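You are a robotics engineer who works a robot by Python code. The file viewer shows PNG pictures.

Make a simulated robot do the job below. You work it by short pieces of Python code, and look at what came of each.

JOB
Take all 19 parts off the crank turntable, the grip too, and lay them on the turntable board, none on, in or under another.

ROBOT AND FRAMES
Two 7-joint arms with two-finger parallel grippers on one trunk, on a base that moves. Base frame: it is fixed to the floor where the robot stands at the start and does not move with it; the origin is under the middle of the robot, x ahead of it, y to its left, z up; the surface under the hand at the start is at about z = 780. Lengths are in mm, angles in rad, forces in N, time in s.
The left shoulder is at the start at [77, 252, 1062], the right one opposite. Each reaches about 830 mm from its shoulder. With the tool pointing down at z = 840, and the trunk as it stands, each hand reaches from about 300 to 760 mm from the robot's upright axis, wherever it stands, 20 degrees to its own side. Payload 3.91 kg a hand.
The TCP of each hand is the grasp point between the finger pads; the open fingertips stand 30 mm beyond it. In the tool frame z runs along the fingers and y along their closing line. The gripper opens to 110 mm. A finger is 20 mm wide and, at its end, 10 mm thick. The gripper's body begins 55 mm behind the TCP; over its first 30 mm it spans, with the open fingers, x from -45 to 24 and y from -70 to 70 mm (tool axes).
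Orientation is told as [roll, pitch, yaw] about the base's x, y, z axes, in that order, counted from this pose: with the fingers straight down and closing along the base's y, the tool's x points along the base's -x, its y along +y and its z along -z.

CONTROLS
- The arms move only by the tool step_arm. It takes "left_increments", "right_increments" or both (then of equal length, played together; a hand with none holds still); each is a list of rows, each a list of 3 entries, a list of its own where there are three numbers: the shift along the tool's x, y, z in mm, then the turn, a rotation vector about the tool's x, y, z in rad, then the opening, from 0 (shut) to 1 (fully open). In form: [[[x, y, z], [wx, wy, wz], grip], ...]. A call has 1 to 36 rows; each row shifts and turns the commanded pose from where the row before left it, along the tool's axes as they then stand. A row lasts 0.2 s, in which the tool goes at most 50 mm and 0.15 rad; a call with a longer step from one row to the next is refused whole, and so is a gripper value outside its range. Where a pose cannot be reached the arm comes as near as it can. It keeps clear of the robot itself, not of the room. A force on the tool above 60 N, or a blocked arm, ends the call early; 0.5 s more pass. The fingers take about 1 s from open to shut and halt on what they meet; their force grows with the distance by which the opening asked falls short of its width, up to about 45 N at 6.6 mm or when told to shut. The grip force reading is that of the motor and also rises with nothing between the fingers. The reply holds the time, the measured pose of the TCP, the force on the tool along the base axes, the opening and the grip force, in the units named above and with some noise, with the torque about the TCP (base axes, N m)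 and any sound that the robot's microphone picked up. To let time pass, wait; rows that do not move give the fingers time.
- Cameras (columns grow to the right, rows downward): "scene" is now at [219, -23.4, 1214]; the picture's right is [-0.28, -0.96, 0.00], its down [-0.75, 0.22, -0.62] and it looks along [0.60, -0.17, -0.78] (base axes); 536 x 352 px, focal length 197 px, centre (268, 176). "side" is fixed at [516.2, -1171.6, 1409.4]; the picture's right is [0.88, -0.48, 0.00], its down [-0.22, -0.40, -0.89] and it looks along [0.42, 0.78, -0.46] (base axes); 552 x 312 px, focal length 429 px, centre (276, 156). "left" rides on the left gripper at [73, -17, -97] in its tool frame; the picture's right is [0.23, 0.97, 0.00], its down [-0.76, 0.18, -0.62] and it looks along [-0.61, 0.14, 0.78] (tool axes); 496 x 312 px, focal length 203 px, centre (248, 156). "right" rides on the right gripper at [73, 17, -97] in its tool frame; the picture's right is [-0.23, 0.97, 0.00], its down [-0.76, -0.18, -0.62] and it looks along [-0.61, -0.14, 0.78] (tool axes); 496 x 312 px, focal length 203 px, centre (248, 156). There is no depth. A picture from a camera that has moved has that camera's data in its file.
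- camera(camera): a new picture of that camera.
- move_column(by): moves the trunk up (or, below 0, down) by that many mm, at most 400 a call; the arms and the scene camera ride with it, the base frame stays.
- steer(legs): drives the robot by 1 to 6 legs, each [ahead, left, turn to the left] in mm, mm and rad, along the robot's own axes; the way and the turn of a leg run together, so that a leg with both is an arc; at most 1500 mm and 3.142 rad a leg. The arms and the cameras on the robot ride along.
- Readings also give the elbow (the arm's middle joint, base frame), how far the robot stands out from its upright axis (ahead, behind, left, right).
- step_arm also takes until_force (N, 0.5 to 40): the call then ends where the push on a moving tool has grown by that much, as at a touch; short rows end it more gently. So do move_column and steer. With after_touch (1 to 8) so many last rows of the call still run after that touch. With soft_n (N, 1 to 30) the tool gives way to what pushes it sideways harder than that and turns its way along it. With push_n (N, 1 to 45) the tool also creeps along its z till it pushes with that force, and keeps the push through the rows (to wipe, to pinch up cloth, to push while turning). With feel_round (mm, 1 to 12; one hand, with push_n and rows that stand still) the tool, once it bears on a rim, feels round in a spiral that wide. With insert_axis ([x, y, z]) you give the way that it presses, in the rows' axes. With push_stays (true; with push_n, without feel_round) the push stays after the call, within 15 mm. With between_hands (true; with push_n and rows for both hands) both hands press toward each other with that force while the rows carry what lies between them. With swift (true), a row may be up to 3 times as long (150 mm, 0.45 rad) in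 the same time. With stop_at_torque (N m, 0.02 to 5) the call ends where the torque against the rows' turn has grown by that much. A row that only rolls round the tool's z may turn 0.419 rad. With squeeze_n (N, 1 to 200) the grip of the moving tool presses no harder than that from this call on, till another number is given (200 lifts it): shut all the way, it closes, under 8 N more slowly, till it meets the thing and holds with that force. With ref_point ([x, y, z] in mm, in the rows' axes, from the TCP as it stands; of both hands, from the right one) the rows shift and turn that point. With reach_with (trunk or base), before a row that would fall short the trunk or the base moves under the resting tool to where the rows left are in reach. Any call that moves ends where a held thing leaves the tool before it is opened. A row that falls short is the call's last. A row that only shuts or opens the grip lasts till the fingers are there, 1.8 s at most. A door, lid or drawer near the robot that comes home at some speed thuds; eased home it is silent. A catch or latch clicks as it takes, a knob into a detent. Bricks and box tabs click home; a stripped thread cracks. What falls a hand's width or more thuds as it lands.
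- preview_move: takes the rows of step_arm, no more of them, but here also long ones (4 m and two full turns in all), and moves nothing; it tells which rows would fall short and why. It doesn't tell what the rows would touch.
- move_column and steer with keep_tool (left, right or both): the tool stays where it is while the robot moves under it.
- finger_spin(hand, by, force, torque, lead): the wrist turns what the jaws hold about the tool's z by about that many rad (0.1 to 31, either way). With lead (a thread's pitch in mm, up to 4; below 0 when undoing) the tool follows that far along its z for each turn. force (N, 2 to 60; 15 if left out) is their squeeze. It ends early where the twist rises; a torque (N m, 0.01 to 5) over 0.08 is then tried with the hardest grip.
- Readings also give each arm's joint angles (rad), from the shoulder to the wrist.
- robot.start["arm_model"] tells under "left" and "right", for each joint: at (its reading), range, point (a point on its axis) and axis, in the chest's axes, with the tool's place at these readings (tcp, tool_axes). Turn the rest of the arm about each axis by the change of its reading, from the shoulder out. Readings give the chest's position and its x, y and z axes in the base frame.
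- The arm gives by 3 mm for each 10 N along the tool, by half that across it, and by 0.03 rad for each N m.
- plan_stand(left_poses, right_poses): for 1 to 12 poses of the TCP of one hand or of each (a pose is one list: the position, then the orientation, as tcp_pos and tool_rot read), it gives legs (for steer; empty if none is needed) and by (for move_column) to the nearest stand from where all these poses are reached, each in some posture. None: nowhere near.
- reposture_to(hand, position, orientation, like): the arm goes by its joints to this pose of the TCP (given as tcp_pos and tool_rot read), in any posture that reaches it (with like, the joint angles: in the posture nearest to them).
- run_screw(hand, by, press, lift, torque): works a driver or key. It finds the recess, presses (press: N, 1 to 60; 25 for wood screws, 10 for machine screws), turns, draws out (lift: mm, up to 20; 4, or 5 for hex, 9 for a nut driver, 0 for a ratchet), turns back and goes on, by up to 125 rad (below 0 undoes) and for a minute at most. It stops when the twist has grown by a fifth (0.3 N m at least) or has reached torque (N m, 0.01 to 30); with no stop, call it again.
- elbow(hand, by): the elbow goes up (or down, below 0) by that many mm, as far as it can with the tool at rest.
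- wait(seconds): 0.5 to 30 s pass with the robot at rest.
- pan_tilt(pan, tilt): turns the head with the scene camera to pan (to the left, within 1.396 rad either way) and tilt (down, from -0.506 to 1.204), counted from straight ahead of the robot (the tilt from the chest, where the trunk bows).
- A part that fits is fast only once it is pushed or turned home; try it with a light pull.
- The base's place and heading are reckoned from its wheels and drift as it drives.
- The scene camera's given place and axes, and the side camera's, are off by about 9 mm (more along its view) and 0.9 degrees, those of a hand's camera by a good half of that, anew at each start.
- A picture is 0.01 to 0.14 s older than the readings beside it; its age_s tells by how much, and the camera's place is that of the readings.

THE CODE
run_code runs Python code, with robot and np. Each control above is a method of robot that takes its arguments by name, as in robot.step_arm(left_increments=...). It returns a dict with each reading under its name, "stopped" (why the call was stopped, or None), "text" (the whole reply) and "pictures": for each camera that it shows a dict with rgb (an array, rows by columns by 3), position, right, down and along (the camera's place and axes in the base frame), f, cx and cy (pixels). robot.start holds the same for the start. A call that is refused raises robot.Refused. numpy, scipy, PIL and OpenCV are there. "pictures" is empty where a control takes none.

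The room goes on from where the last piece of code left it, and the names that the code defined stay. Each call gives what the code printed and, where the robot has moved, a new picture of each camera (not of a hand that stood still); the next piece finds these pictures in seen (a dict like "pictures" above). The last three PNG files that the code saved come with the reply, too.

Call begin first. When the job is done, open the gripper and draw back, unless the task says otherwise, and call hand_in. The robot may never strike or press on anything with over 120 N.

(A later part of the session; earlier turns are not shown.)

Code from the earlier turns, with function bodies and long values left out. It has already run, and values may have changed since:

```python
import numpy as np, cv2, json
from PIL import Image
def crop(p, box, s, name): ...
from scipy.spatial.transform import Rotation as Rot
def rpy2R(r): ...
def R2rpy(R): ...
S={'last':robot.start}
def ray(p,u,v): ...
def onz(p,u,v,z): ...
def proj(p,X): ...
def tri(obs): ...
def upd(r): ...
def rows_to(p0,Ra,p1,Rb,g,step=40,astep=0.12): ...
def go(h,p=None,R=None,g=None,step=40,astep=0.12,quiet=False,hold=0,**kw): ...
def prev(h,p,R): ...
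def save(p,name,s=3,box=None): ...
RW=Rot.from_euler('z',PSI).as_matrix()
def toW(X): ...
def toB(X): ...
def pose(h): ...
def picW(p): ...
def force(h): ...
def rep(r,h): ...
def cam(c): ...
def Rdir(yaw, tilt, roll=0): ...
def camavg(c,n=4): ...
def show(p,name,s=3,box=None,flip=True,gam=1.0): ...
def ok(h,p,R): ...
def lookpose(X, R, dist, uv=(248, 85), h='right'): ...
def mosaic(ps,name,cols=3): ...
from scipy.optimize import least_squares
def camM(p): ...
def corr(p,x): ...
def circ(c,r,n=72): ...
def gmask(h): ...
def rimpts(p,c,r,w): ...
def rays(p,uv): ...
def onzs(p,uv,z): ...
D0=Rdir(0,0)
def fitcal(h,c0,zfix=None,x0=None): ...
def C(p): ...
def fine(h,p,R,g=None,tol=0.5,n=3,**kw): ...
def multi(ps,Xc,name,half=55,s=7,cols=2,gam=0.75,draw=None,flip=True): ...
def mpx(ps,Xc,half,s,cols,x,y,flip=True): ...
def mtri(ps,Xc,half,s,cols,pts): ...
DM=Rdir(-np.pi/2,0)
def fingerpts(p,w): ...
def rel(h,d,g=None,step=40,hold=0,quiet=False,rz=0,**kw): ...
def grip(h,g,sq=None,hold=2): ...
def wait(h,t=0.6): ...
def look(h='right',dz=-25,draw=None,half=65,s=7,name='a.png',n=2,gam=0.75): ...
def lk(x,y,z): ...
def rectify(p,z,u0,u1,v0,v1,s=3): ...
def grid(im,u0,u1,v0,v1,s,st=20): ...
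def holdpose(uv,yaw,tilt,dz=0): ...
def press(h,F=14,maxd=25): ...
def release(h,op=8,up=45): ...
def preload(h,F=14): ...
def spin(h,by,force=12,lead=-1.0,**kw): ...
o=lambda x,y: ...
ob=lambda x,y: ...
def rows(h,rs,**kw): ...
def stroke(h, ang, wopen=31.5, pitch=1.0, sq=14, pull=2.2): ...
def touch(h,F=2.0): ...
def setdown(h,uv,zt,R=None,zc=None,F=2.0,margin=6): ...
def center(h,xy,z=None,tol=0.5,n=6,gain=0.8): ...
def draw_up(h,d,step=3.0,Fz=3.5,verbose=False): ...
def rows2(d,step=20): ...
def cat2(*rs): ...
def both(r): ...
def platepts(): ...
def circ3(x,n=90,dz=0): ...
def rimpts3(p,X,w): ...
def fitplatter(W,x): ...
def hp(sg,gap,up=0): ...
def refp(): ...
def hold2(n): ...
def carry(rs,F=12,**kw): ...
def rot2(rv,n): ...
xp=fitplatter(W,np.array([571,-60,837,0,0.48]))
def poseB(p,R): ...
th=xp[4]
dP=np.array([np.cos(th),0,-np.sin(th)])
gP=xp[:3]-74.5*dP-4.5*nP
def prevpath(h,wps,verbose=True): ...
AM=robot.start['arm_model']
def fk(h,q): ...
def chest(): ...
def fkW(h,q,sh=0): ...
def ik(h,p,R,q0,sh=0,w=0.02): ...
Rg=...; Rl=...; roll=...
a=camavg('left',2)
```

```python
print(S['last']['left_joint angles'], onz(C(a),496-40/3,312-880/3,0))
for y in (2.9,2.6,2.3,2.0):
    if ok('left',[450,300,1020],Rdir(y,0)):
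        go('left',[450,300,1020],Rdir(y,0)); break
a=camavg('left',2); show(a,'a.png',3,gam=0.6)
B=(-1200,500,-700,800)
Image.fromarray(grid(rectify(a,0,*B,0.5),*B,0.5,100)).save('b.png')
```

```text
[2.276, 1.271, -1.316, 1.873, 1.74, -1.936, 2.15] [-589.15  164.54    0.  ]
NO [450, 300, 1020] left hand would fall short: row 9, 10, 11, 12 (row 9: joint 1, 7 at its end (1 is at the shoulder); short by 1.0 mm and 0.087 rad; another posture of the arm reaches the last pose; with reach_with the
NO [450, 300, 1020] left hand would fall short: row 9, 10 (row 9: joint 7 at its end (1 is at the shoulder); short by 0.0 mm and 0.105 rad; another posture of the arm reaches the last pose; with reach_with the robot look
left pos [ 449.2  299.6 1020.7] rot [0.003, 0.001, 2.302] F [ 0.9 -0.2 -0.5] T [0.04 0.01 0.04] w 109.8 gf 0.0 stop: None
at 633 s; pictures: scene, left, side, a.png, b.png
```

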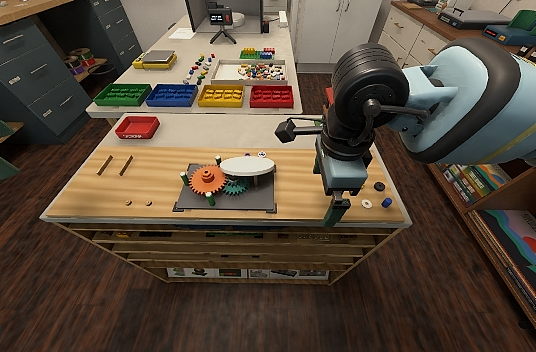

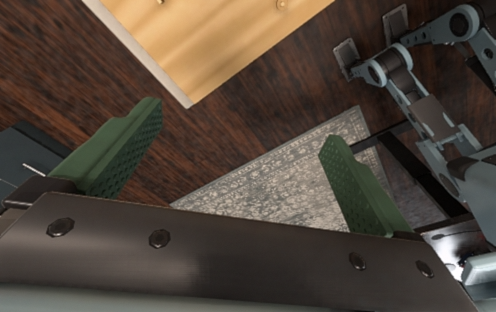

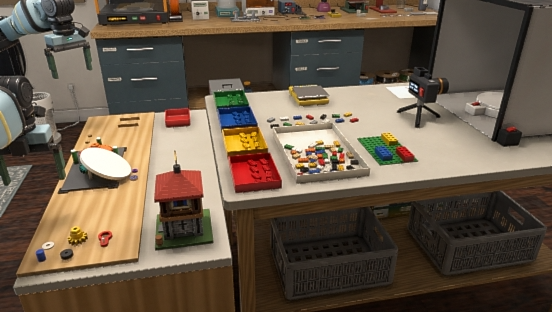

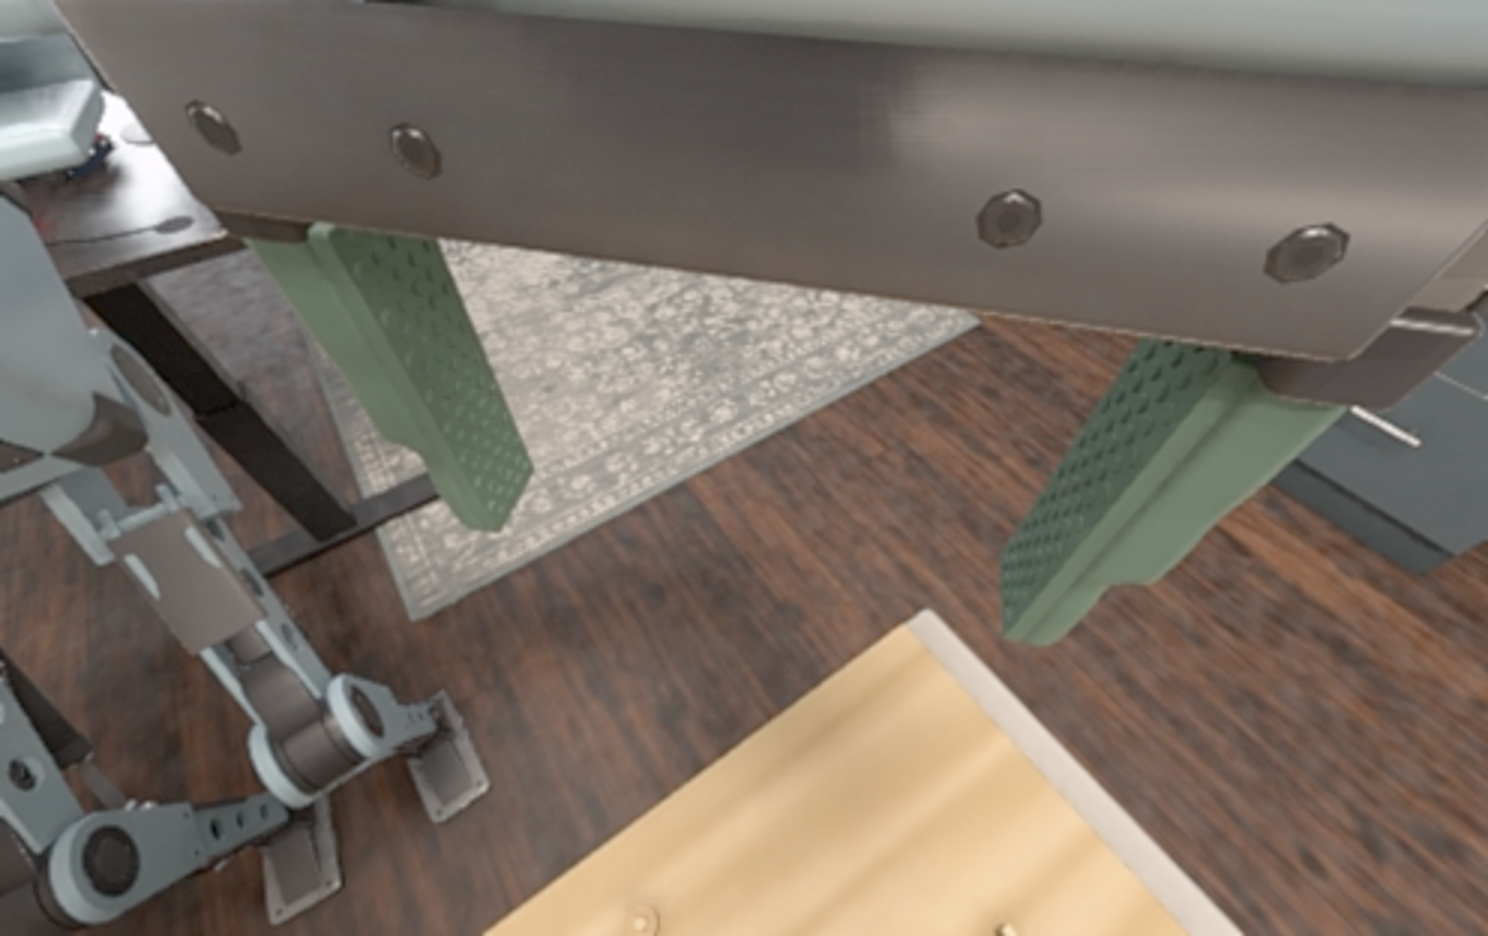

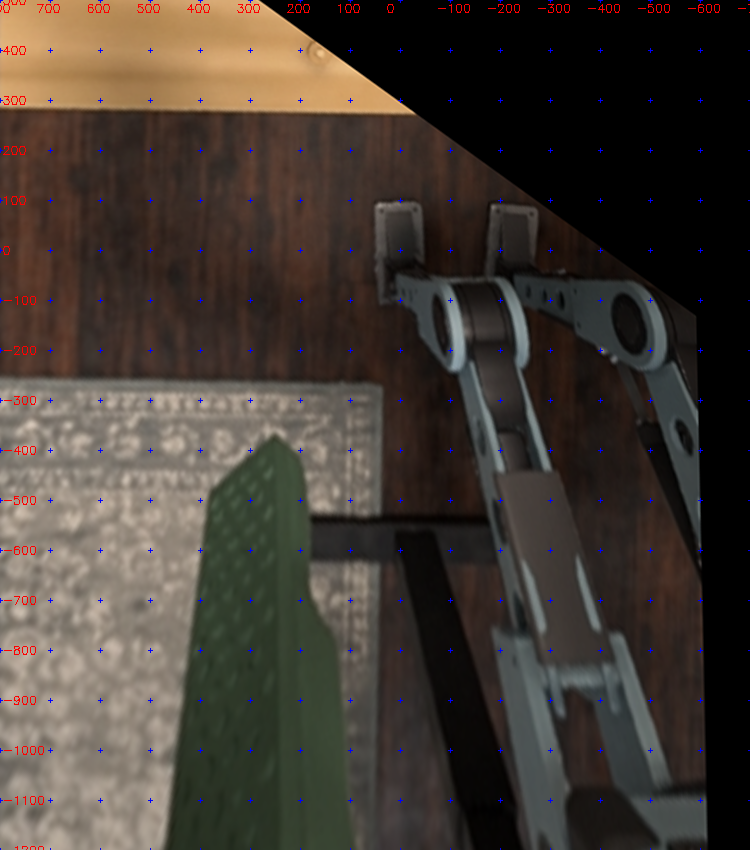

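```python
for z in (700,750,800): print(z,onz(C(a),496-228/3,312-238/3,z),onz(C(a),496-70/3,312-280/3,z))
go('left',[450,260,1020],Rdir(0.8,0),quiet=True); go('left',[450,240,1000],D0,quiet=True)
roll=-np.pi/2
Rg=Rdir(0,np.pi/2-th,roll); Rl=Rdir(0,np.pi/2,roll)
for sh in ([0,0,0],[0,-110,0],[60,0,0],[60,-110,0]):
    sh=np.array(sh,float); print(sh)
    q=np.array([1.84,0.08,-1.46,1.64,0.24,-1.57,-0.12])
    for p,R in [(gP-60*dP,Rg),(gP,Rg),(gP+[0,0,60],Rg),([470,-225,900],Rg),([440,-225,850],Rl),([400,-225,797],Rl),([365,-225,797],Rl)]:
        q,e=ik('right',np.array(p),R,q,sh); pts=fkW('right',q,sh)[2]
        print('  ',q,round(e,3),'elbow',pts[3].round(0),'wrist',pts[5].round(0))
```

```text
700 [-411.9   148.43  700.  ] [-417.57   -9.01  700.  ]
750 [-299.95  161.63  750.  ] [-304.93   23.42  750.  ]
800 [-188.01  174.84  800.  ] [-192.3    55.86  800.  ]
[0. 0. 0.]
   [ 1.73  0.04 -1.56  2.05  0.15 -2.    0.05] 0.0 elbow [ 381. -351.  953.] wrist [289. -59. 994.]
   [ 1.73  0.08 -1.58  1.9   0.13 -1.8   0.03] 0.0 elbow [ 379. -365.  949.] wrist [341. -59. 965.]
   [ 1.81  0.07 -1.47  1.95  0.23 -1.88 -0.03] 0.0 elbow [ 390. -361.  978.] wrist [ 341.  -59. 1025.]
   [ 1.73  0.6  -1.53  2.42  0.17 -1.8  -0.  ] 0.0 elbow [ 339. -531.  969.] wrist [ 305. -225.  995.]
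   [ 1.6   0.55 -1.97  2.29 -0.73 -1.88  0.17] 0.001 elbow [ 323. -517.  920.] wrist [ 250. -225.  850.]
   [ 1.48  0.51 -2.08  2.21 -0.88 -1.94  0.23] 0.0 elbow [ 304. -505.  885.] wrist [ 210. -225.  797.]
   [ 1.41  0.5  -2.1   2.26 -0.98 -2.01  0.16] 0.0 elbow [ 290. -503.  867.] wrist [ 175. -225.  797.]
[   0. -110.    0.]
   [ 1.72  0.39 -1.55  2.35  0.15 -1.94  0.03] 0.0 elbow [ 364. -356.  955.] wrist [289. -59. 994.]
   [ 1.71  0.43 -1.56  2.18  0.12 -1.74  0.01] 0.0 elbow [ 359. -367.  953.] wrist [341. -59. 965.]
   [ 1.8   0.41 -1.46  2.23  0.26 -1.82 -0.05] 0.0 elbow [ 371. -364.  982.] wrist [ 341.  -59. 1025.]
   [ 1.71  1.03 -1.48  2.51  0.21 -1.5  -0.07] 0.053 elbow [ 250. -524. 1001.] wrist [ 312. -222.  997.]
   [ 1.42  1.   -1.79  2.39 -0.88 -1.53  0.22] 0.001 elbow [ 219. -519.  940.] wrist [ 250. -225.  850.]
   [ 1.29  0.96 -1.89  2.31 -1.07 -1.6   0.3 ] 0.0 elbow [ 205. -511.  912.] wrist [ 210. -225.  797.]
   [ 1.23  0.97 -1.93  2.36 -1.16 -1.66  0.27] 0.0 elbow [ 192. -513.  906.] wrist [ 175. -225.  797.]
[60.  0.  0.]
   [ 1.77  0.08 -1.52  1.91  0.18 -1.82 -0.01] 0.0 elbow [ 325. -364.  964.] wrist [289. -59. 994.]
   [ 1.76  0.09 -1.54  1.72  0.16 -1.63 -0.03] 0.0 elbow [ 323. -368.  959.] wrist [341. -59. 965.]
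   [ 1.84  0.09 -1.45  1.77  0.26 -1.7  -0.09] 0.0 elbow [ 333. -366.  988.] wrist [ 341.  -59. 1025.]
   [ 1.76  0.61 -1.48  2.23  0.21 -1.63 -0.07] 0.0 elbow [ 281. -532.  977.] wrist [ 305. -225.  995.]
   [ 1.6   0.58 -1.83  2.15 -0.66 -1.68  0.18] 0.001 elbow [ 260. -525.  923.] wrist [ 250. -225.  850.]
   [ 1.48  0.55 -1.93  2.1  -0.8  -1.74  0.24] 0.0 elbow [ 242. -517.  891.] wrist [ 210. -225.  797.]
   [ 1.44  0.55 -1.97  2.17 -0.87 -1.82  0.2 ] 0.0 elbow [ 234. -516.  881.] wrist [ 175. -225.  797.]
[  60. -110.    0.]
   [ 1.76  0.42 -1.5   2.18  0.19 -1.76 -0.03] 0.0 elbow [ 305. -366.  967.] wrist [289. -59. 994.]
   [ 1.74  0.42 -1.52  1.99  0.17 -1.56 -0.05] 0.0 elbow [ 303. -366.  962.] wrist [341. -59. 965.]
   [ 1.83  0.42 -1.44  2.04  0.29 -1.64 -0.11] 0.0 elbow [ 314. -365.  991.] wrist [ 341.  -59. 1025.]
   [ 1.74  0.98 -1.45  2.34  0.25 -1.36 -0.12] 0.0 elbow [ 203. -516. 1004.] wrist [ 305. -225.  995.]
   [ 1.46  0.96 -1.69  2.25 -0.77 -1.4   0.24] 0.001 elbow [ 176. -510.  942.] wrist [ 250. -225.  850.]
   [ 1.34  0.93 -1.77  2.2  -0.94 -1.47  0.32] 0.0 elbow [ 160. -505.  917.] wrist [ 210. -225.  797.]
   [ 1.29  0.96 -1.81  2.27 -1.02 -1.53  0.3 ] 0.0 elbow [ 147. -510.  913.] wrist [ 175. -225.  797.]
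at 638 s; pictures: scene, left, side
```

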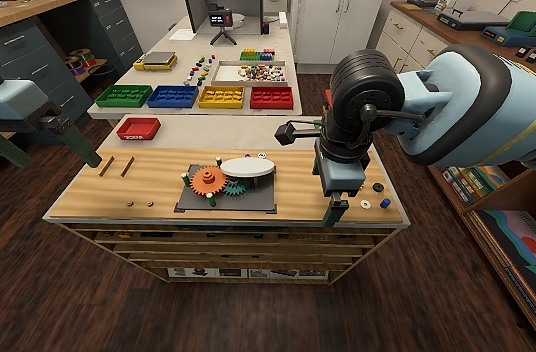

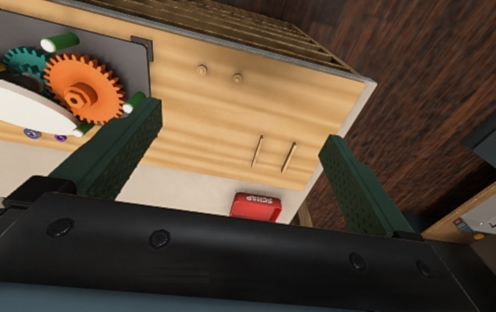

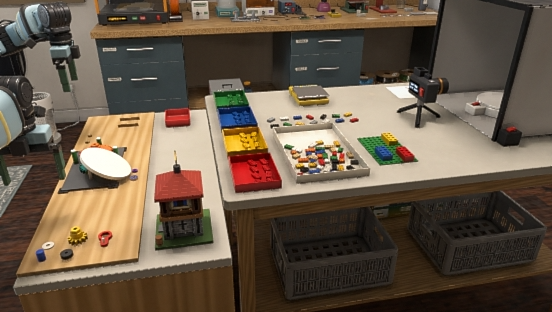

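```python
go('right',[450,-230,1030],DM,g=30/110,quiet=True)
r=upd(robot.steer(legs=[[0,110,0]])); print(r['stopped'],r['robot x, y, heading'])
pt=np.array([470,-110,1030.]); Rg=Rdir(0,np.pi/2-th,-np.pi/2)
q,e=ik('right',pt,Rdir(0,0.9,-np.pi/2),np.array([1.8,0.41,-1.46,2.23,0.26,-1.82,-0.05])); print(q,e)
pb=poseB(pt,Rdir(0,0.9,-np.pi/2))
try:
    r=upd(robot.reposture_to(hand='right',position=pb[:3],orientation=pb[3:],like=list(map(float,q)))); rep(r,'right'); print(r['right_joint angles'])
except robot.Refused as ex: print('refused',ex)
```

```text
None [61.2, 202.8, -0.294]
[ 1.97  0.51 -1.13  2.38  0.77 -2.01 -0.11] 0.00032005509373400404
right pos [ 470.2 -110.3 1030.4] rot [-0.906, -0.002, 1.573] F [ 0.8  0.2 -0.2] T [ 0.01  0.   -0.01] w 30.2 gf 0.1 stop: None 
[2.105, 0.559, -1.258, 2.381, 0.845, -1.906, -0.016]
at 648 s; pictures: scene, right, left, side
```

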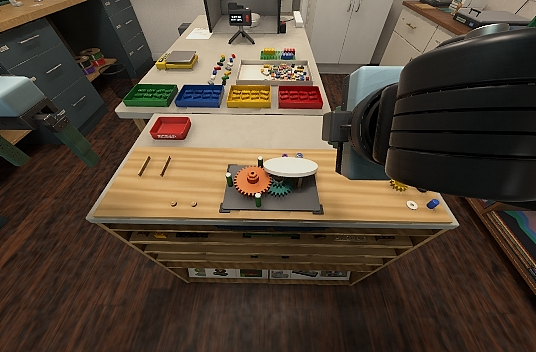

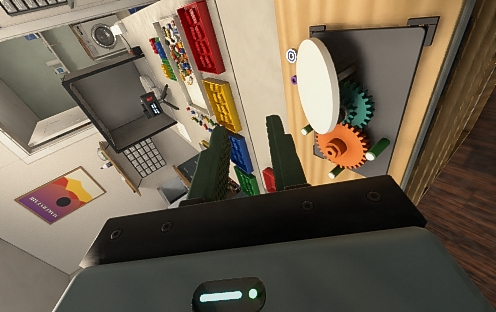

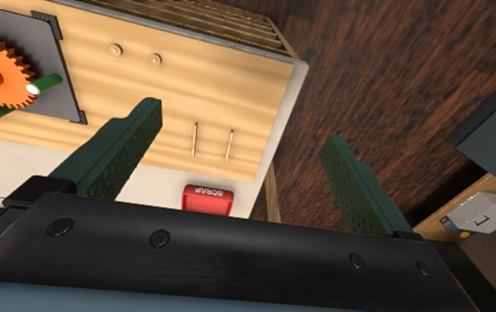

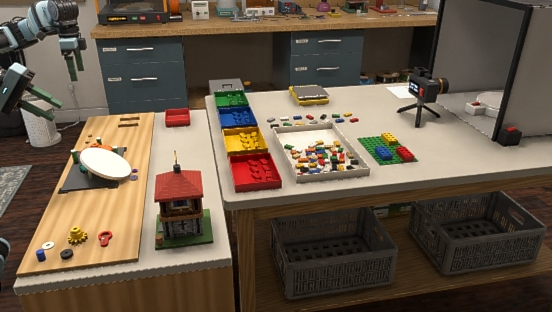

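```python
Rl=Rdir(0,np.pi/2,-np.pi/2)
prevpath('right',[(gP-45*dP+[0,0,40],Rg),(gP-45*dP,Rg),(gP,Rg),(gP+[0,0,50],Rg),([500,-90,915],Rl),([440,-225,880],Rl),([400,-225,850],Rl),([400,-225,797],Rl),([368,-225,797],Rl),([368,-225,880],Rl)])
W=[camavg('right',2)]
PC=xp[:3]
for yaw,tilt,dist,uv in [(-1.5,0.3,260,(250,85)),(-1.5,0.1,240,(245,70))]:
    R=Rdir(yaw,tilt); p=lookpose(PC+[0,60,0],R,dist,(uv[0],uv[1]-35),'left'); print(p)
    if p[2]>935 and ok('left',p,R):
        go('left',p,R,g=1,hold=2,quiet=True); W.append(camavg('left',2))
go('left',[480,200,990],DM,quiet=True)
xp=fitplatter(W,xp)
multi(W,PC,'a.png',half=70,s=3,cols=3,draw=[circ3(xp),platepts()])
```

```text
right [1, 2, 3, 4, 6, 8, 9, 10, 11, 12] right hand would fall short: row 12 (row 12: joint 4 at its end (1 is at the shoulder); short by 45.0 mm and 0.0 rad; the last pose is in reach with the trunk moved by 50.0 mm; with reach_with the robot looks for a place from which the rows are in reach)
[575.1   24.29 994.63]
[587.6  -24.08 980.39]
[569.93 -58.08 836.28] [-0.004, 0.459] 1.0424743771709188
at 654 s; pictures: scene, left, side, a.png
```

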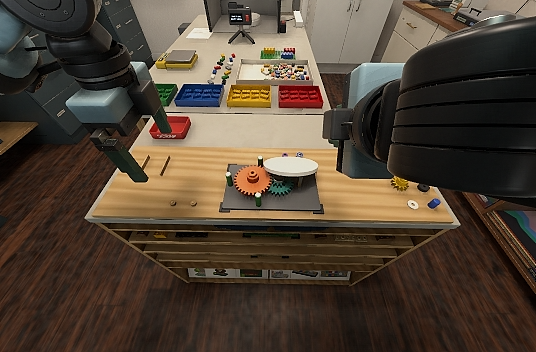

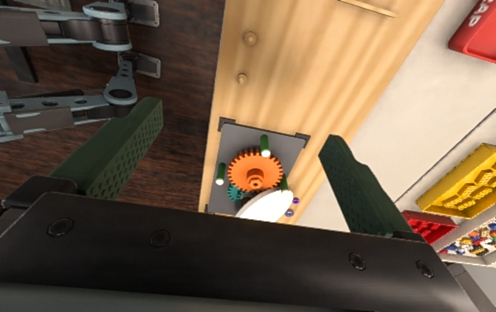

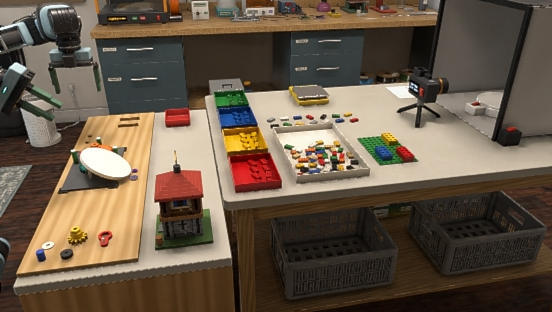

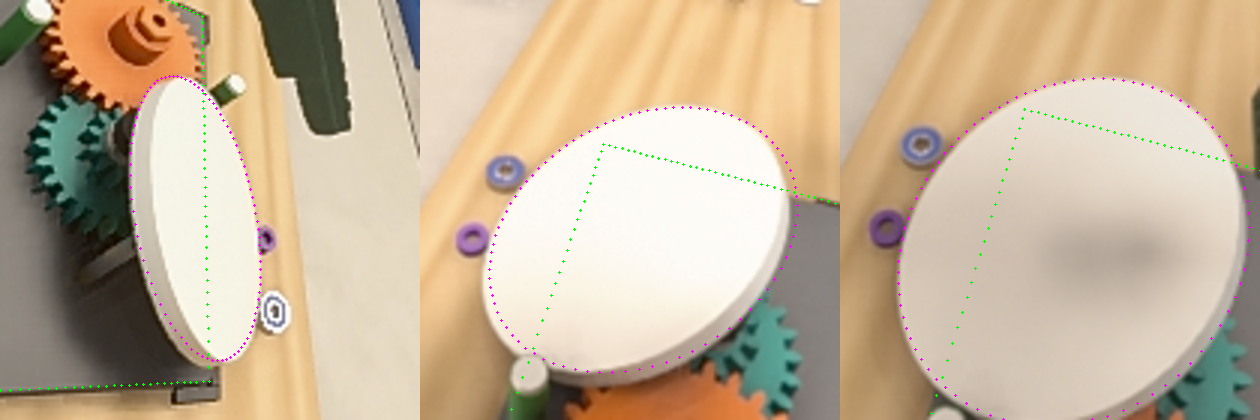

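```python
xp=np.array([572.6,-59.5,836.5,0,0.526]); th=xp[4]
dP=np.array([np.cos(th),0,-np.sin(th)]); nP=np.array([np.sin(th),0,np.cos(th)])
gP=xp[:3]-74.5*dP-4.5*nP; Rg=Rdir(0,np.pi/2-th,-np.pi/2)
go('right',gP-45*dP+[0,0,40],Rg,g=28/110,step=25,quiet=True)
go('right',gP-38*dP,Rg,step=12,hold=2)
def view(h,Xc,name='a.png',half=70,s=7,draw=None,rot=0,gam=0.7):
    a=camavg(h,3); multi([a],Xc,name,half=half,s=s,cols=1,draw=draw,gam=gam)
    S['look']=(a,np.array(Xc,float),half,s); return a
a=view('right',gP+20*dP,draw=[circ3(xp,200),circ3(xp,200,-9)],half=80,s=6)
print(S['last']['right_joint angles'])
```

```text
right pos [473.2 -57.1 888.5] rot [-1.043, 0.001, 1.571] F [-0.3 -0.5  0.7] T [ 0.01 -0.01  0.  ] w 27.9 gf 0.0 stop: None 
[2.059, 0.38, -1.796, 2.313, 0.368, -1.817, 0.312]
at 657 s; pictures: scene, right, side, a.png
```

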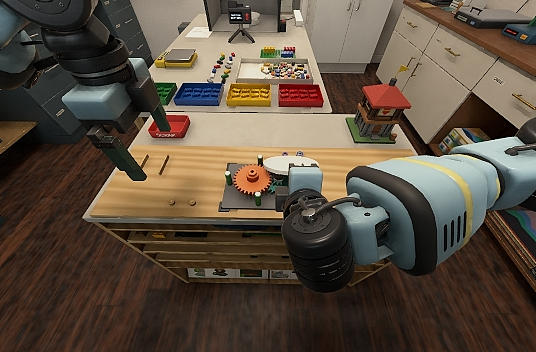

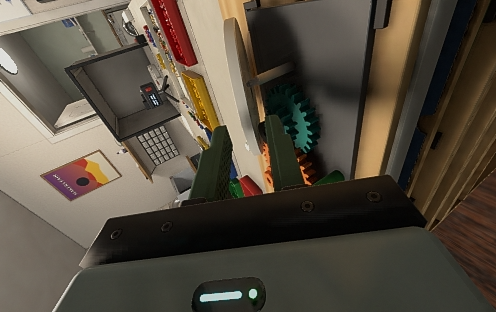

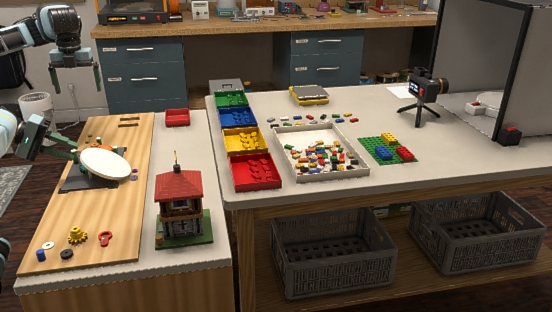

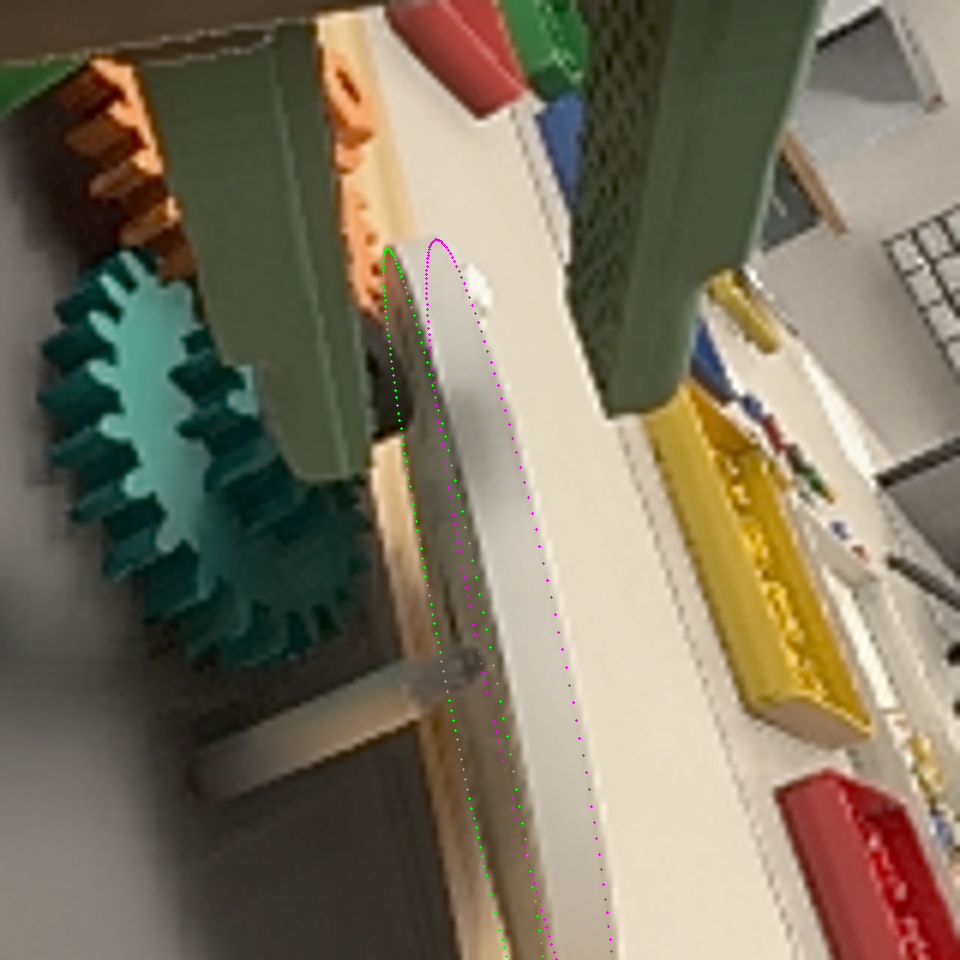

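```python
r=rel('right',gP+[0,-0.5,0]-pose('right')[0],step=3,until_force=3)
e=pose('right')[0]-gP; print(e@dP,e[1],e@nP)
a=view('right',gP+20*dP,name='b.png',half=80,s=6)
if not r['stopped']:
    grip('right',0,35); wait('right')
    a=view('right',gP+20*dP,half=80,s=6)
```

```text
right pos [507.  -60.5 869.3] rot [-1.043, 0.001, 1.571] F [ 0.5  0.3 -0.1] T [ 0.03  0.04 -0.02] w 27.9 gf 0.0 stop: None 
1.2753526727845823 -1.0426102460646973 -0.08416740702029467
right pos [507.  -60.6 869. ] rot [-1.041, 0.001, 1.571] F [ 0.4 -0.5  0. ] T [-0.02  0.07  0.03] w 9.5 gf 34.2 stop: None 
right pos [507.  -60.6 869. ] rot [-1.041, 0.001, 1.571] F [0.6 0.5 0.3] T [-0.03  0.    0.01] w 9.5 gf 33.9 stop: None
at 662 s; pictures: scene, right, side, b.png, a.png
```

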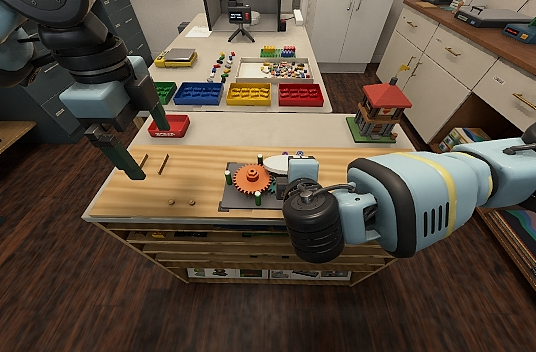

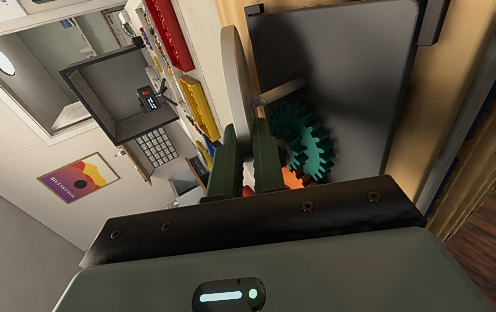

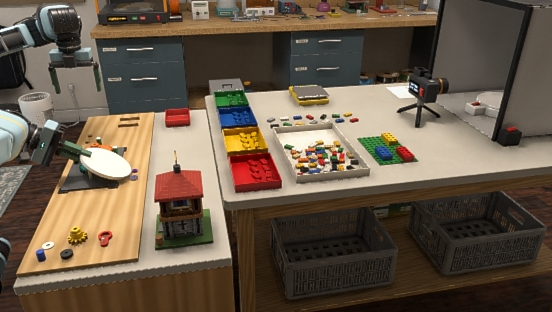

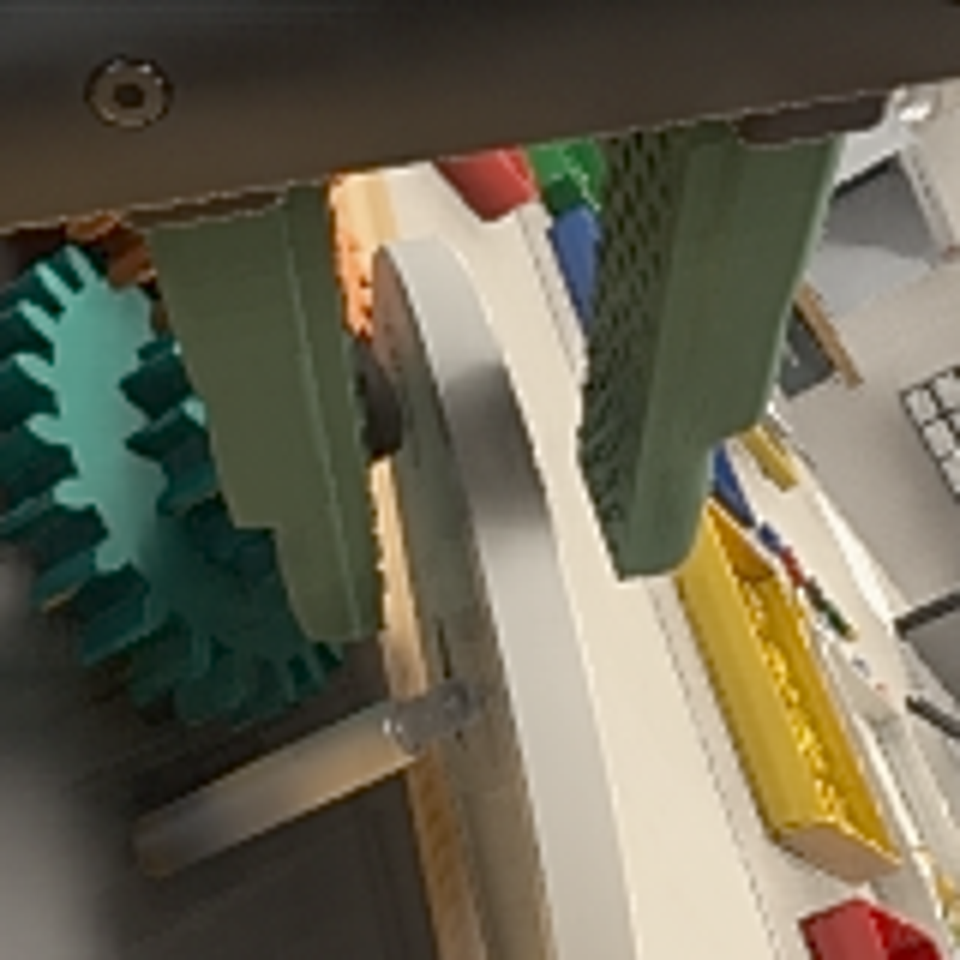

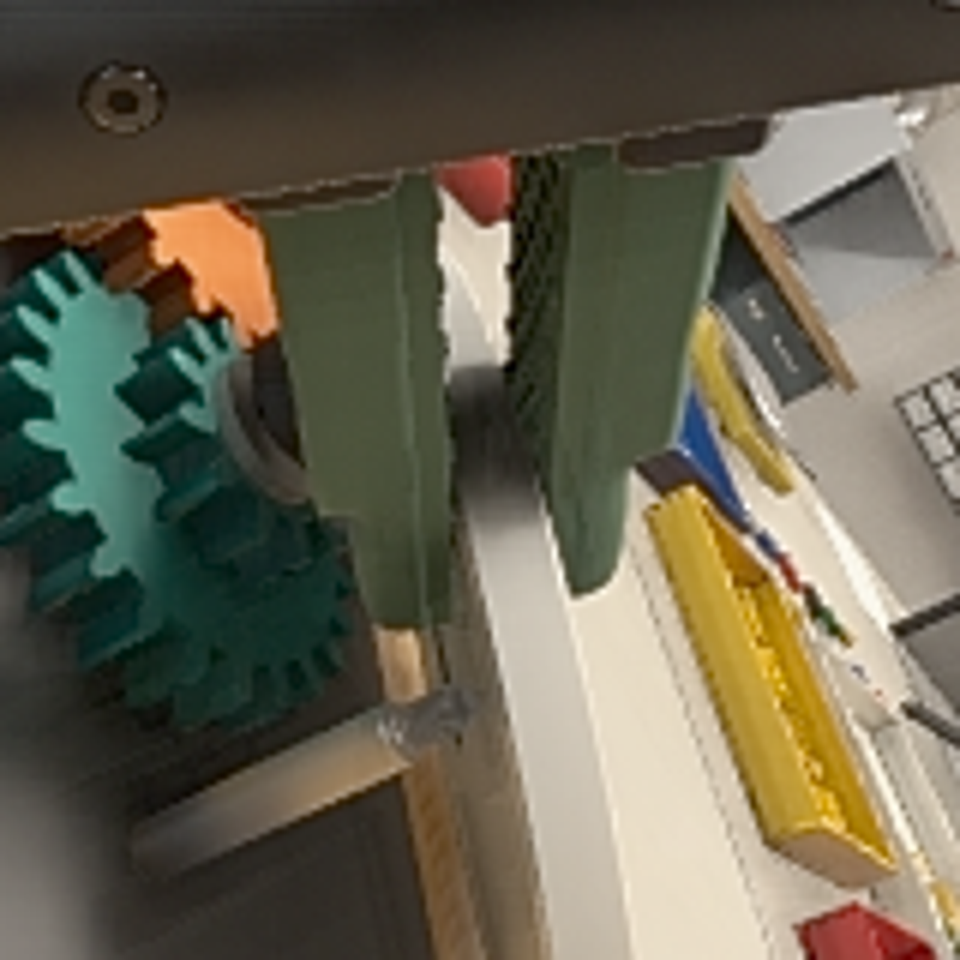

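```python
r=rel('right',[0,0,50],step=4,until_force=6)
assert not r['stopped']
r=go('right',[490,-90,920],Rl,step=10,astep=0.05)
assert not r['stopped']
r=go('right',[440,-228,885],Rl,step=12)
assert not r['stopped']
r=go('right',[400,-228,830],Rl,step=10,hold=2)
p,R=pose('right')
cc=p+R[:,2]*(74.5-1.3)
a=view('right',p+[35,0,-15],half=95,s=5,draw=[circ(cc+[0,0,5],69.5,150),circ(cc-[0,0,5],69.5,150),np.array([[436,v,792] for v in range(-330,-100,3)])])
print(S['last']['right_joint angles'])
```

```text
right pos [505.9 -60.4 919.2] rot [-1.041, 0.001, 1.571] F [ 0.1 -0.3 -1.3] T [-0.01  0.05 -0.03] w 9.5 gf 34.2 stop: None 
right pos [489.7 -90.1 918.3] rot [-1.578, -0.001, 1.572] F [-0.8 -0.   0. ] T [-0.05  0.02 -0.01] w 9.5 gf 33.8 stop: None 
right pos [ 450.  -206.3  889.3] rot [-1.573, 0.0, 1.573] F [-0.4 -0.3 -0.9] T [0.   0.06 0.02] w 9.5 gf 34.1 stop: None 
right pos [ 399.2 -227.2  829.9] rot [-1.573, 0.0, 1.573] F [ 0.8  0.5 -0.3] T [-0.03  0.1   0.02] w 9.5 gf 33.8 stop: None 
[1.56, 0.988, -2.091, 2.473, -0.984, -1.712, 0.274]
at 672 s; pictures: scene, right, side, a.png
```

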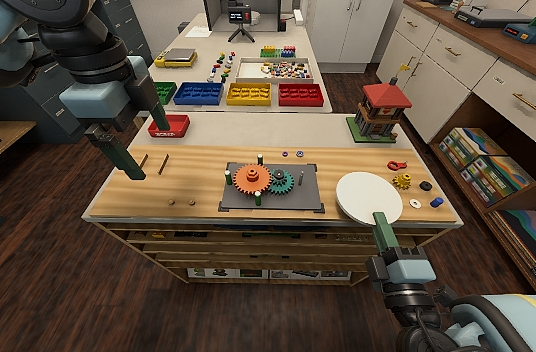

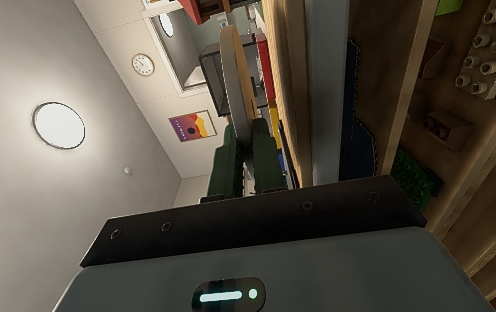

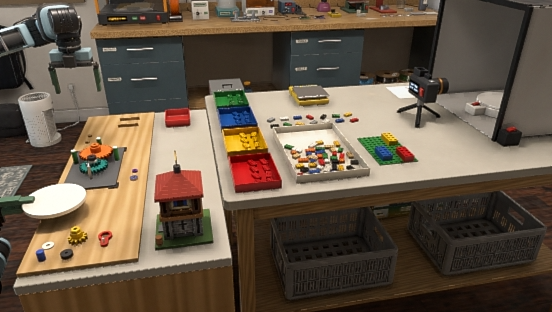

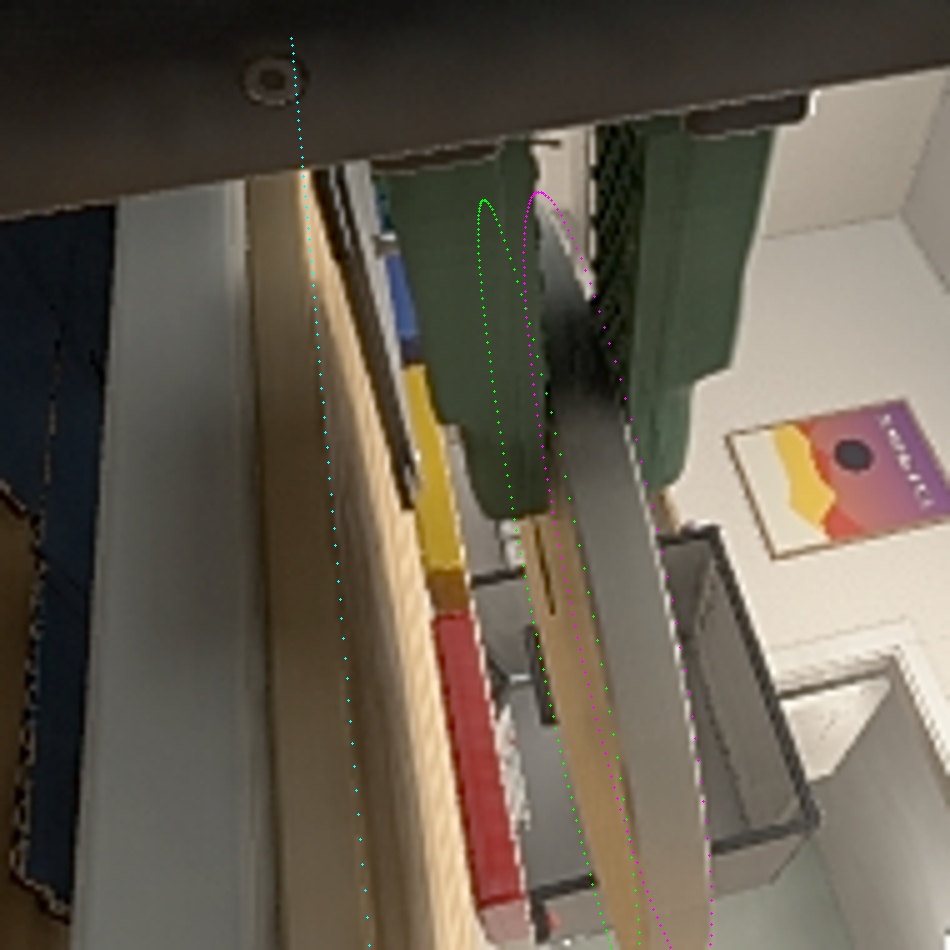

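```python
rel('right',[1,0,-24],step=5,hold=1,until_force=3)
r=rel('right',[0,0,-14],step=0.7,until_force=2)
wait('right')
p,R=pose('right')
if r['stopped'] and abs(p[2]-797)<3.5:
    grip('right',24/110)
    print(ok('right',p+[-33,0,0],R))
    a=view('right',p+[35,0,0],half=95,s=5,name='b.png')
    r=rel('right',[-34,0,0],step=4,until_force=3)
    a=view('right',p+[35,0,0],half=95,s=5)
```

```text
right pos [ 400.  -228.6  806.7] rot [-1.574, -0.001, 1.571] F [-0.4  0.2 -0.6] T [-0.    0.04 -0.02] w 9.5 gf 33.6 stop: None 
right pos [ 401.4 -226.9  796.5] rot [-1.576, -0.003, 1.571] F [0.5 0.4 1.1] T [ 0.05 -0.02 -0.01] w 9.5 gf 33.9 stop: stopped in row 17 (right hand): the force on the tool changed by as much as was asked; the commanded pose now lies on the row's line, as far along as the tool got 
right pos [ 401.4 -226.9  796.5] rot [-1.576, -0.003, 1.571] F [0.6 0.4 0.7] T [0.02 0.03 0.  ] w 9.5 gf 34.0 stop: None 
right pos [ 401.5 -227.   796.5] rot [-1.576, -0.003, 1.571] F [-0.3 -0.1  0.1] T [ 0.01  0.01 -0.04] w 23.3 gf 0.1 stop: None 
True
right pos [ 367.3 -227.1  795.6] rot [-1.576, -0.003, 1.571] F [-0.1 -0.4  0.2] T [ 0.03 -0.01 -0.01] w 23.3 gf 0.0 stop: None
at 681 s; pictures: scene, right, side, b.png, a.png
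```

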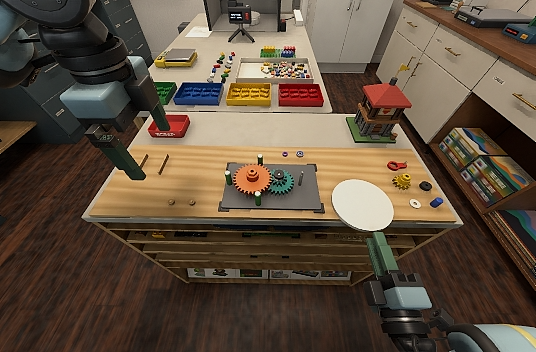

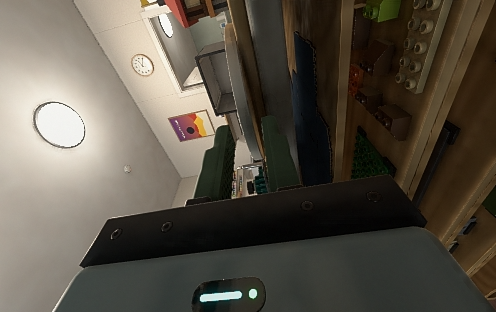

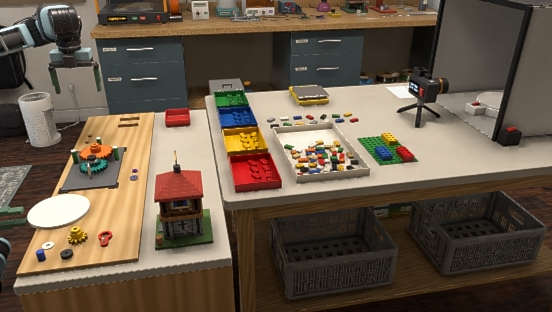

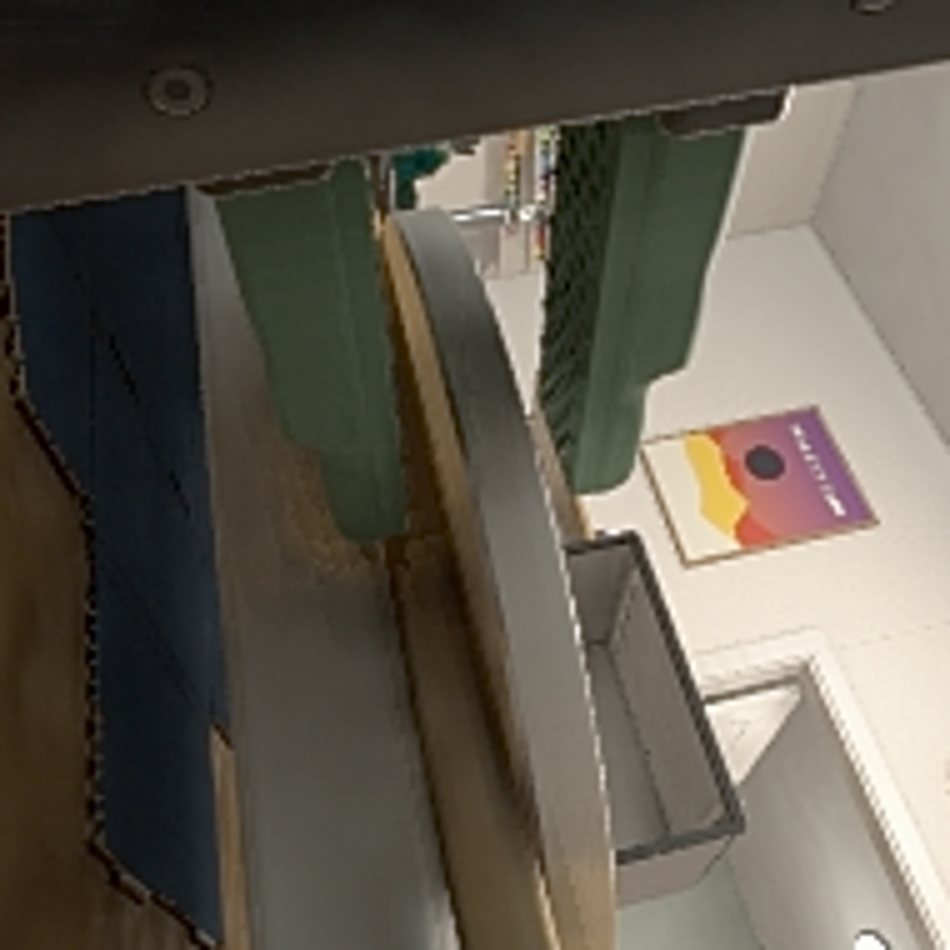

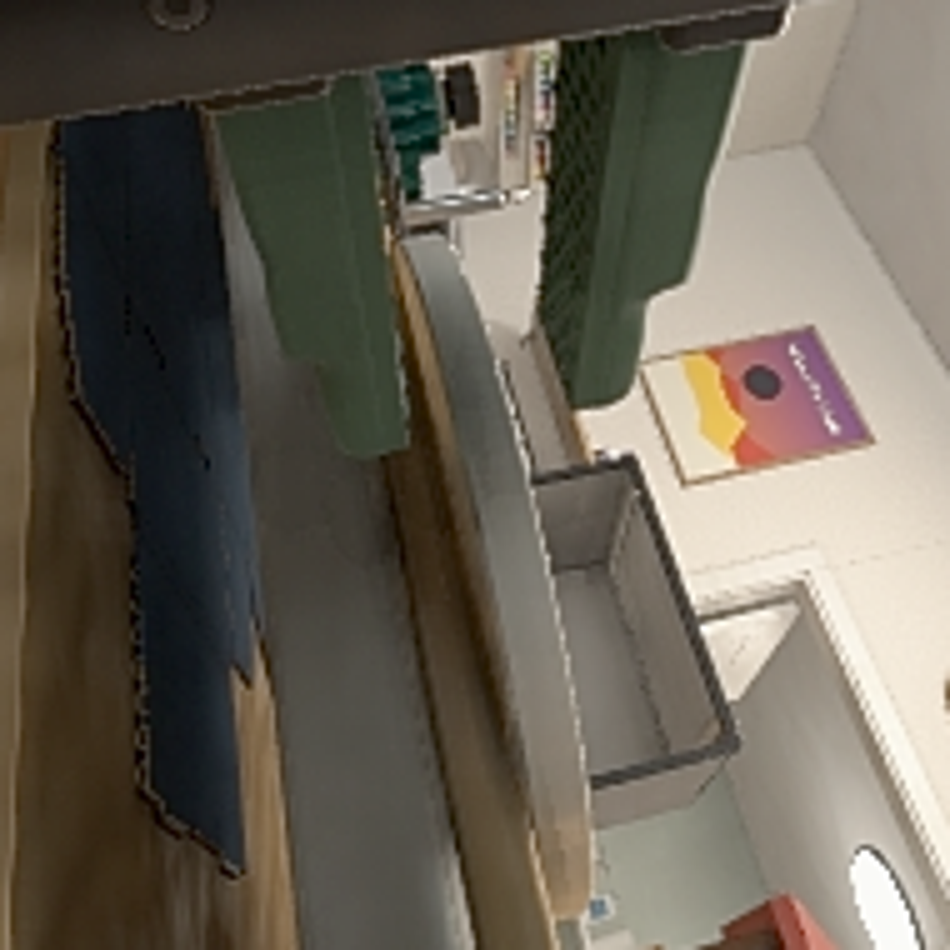

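```python
grip('right',0,20)
rel('right',[0,0,3],quiet=True,hold=1)
r=rel('right',[33,0,0],step=2.5,until_force=4)
r=rel('right',[-12,0,0],step=4)
p,R=pose('right')
for wp in ([(p+[0,0,40],R),([440,-227,880],R),([450,-227,930],Rdir(0,0.9,-np.pi/2)),([450,-227,930],Rdir(0,0,-np.pi/2))],
           [(p+[0,0,30],R),([450,-200,880],R),([490,-180,940],Rdir(0,0.9,-np.pi/2)),([490,-180,940],Rdir(0,0,-np.pi/2))]):
    prevpath('right',wp)
```

```text
right pos [ 367.3 -227.1  795.6] rot [-1.576, -0.003, 1.571] F [-0.2  0.   0.6] T [ 0.01 -0.02 -0.02] w 0.1 gf 34.5 stop: None 
right pos [ 400.1 -227.4  799.3] rot [-1.576, -0.003, 1.571] F [-0.5  0.5  0.7] T [ 0.02  0.01 -0.01] w 0.1 gf 34.7 stop: None 
right pos [ 388.4 -228.2  799.5] rot [-1.576, -0.003, 1.571] F [-0.1 -0.2  0.9] T [-0.03 -0.01 -0.01] w 0.1 gf 34.5 stop: None 
right [1, 2, 4, 6] right hand would fall short: row 2, 3, 4, 5, 6 (row 2: joint 4 at its end (1 is at the shoulder); short by 55.0 mm and 0.0 rad; another posture of the arm reaches the last pose; with reach_with the robot looks for a place from which the rows are in reach)
right [1, 2, 4, 6] right hand would fall short: row 3, 4, 5, 6 (row 3: joint 4 at its end (1 is at the shoulder); short by 29.0 mm and 0.262 rad; another posture of the arm reaches the last pose; with reach_with the robot looks for a place from which the rows are in reach)
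at 688 s; pictures: scene, right, side
```

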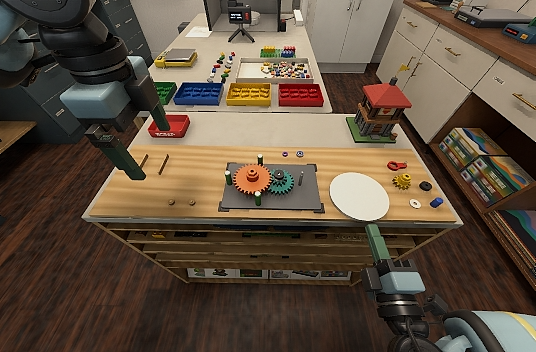

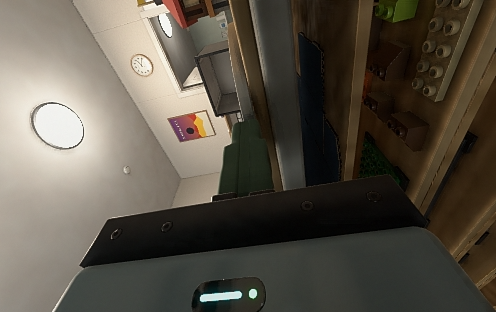

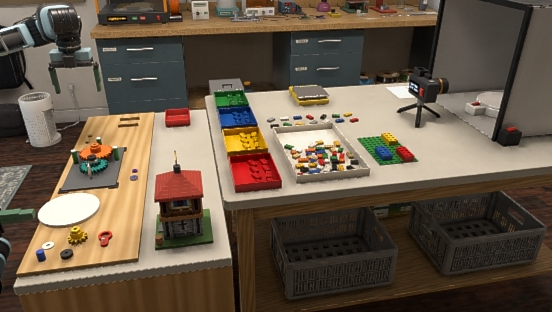

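```python
wp=[(p+[0,0,30],R),([450,-200,885],R),([510,-150,940],R),([540,-130,1030],R)]
if prevpath('right',wp):
    for q,Rq in wp:
        r=go('right',q,Rq,step=20,quiet=True); assert not r['stopped']
    pb=poseB([470,-200,1010],DM)
    r=upd(robot.reposture_to(hand='right',position=pb[:3],orientation=pb[3:],like=[2.35,0.6,-1.5,1.8,-1.35,1.75,-0.3])); rep(r,'right'); print(r['right_joint angles'])
    go('right',[490,-228,960],D0,g=1,hold=2)
    a=camavg('right',2)
    xq=fitplatter([a],np.array([499.5,-228,802,0,0]))
    e=rimpts3(C(a),circ([499.5,-228,802],69.5,90),6); X=onzs(C(a),e,802)
    sres=least_squares(lambda y:np.linalg.norm(X[:,:2]-y,axis=1)-69.5,[500,-228],loss='soft_l1'); cp2=sres.x; print(cp2)
    multi([a],[*cp2,802],'a.png',half=90,s=4,cols=1,draw=[circ([*cp2,802],69.5)])
```

```text
right [1, 2, 3, 4] every row is in reach
right pos [ 470.6 -200.  1009.4] rot [-0.004, 0.003, -1.567] F [-0.1 -0.   0.3] T [-0.02  0.02 -0.03] w 0.1 gf 34.4 stop: None 
[2.316, 0.763, -1.4, 1.901, -1.335, 1.805, -0.408]
right pos [ 488.9 -227.1  961.7] rot [-0.0, -0.003, -0.0] F [ 0.3 -0.   0.1] T [-0.01  0.03  0.01] w 109.9 gf 0.2 stop: None 
[ 500.03 -223.61  802.36] [-0.006, -0.017] 0.10641177587272921
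[ 500.49 -223.76]
at 702 s; pictures: scene, right, side, a.png
```

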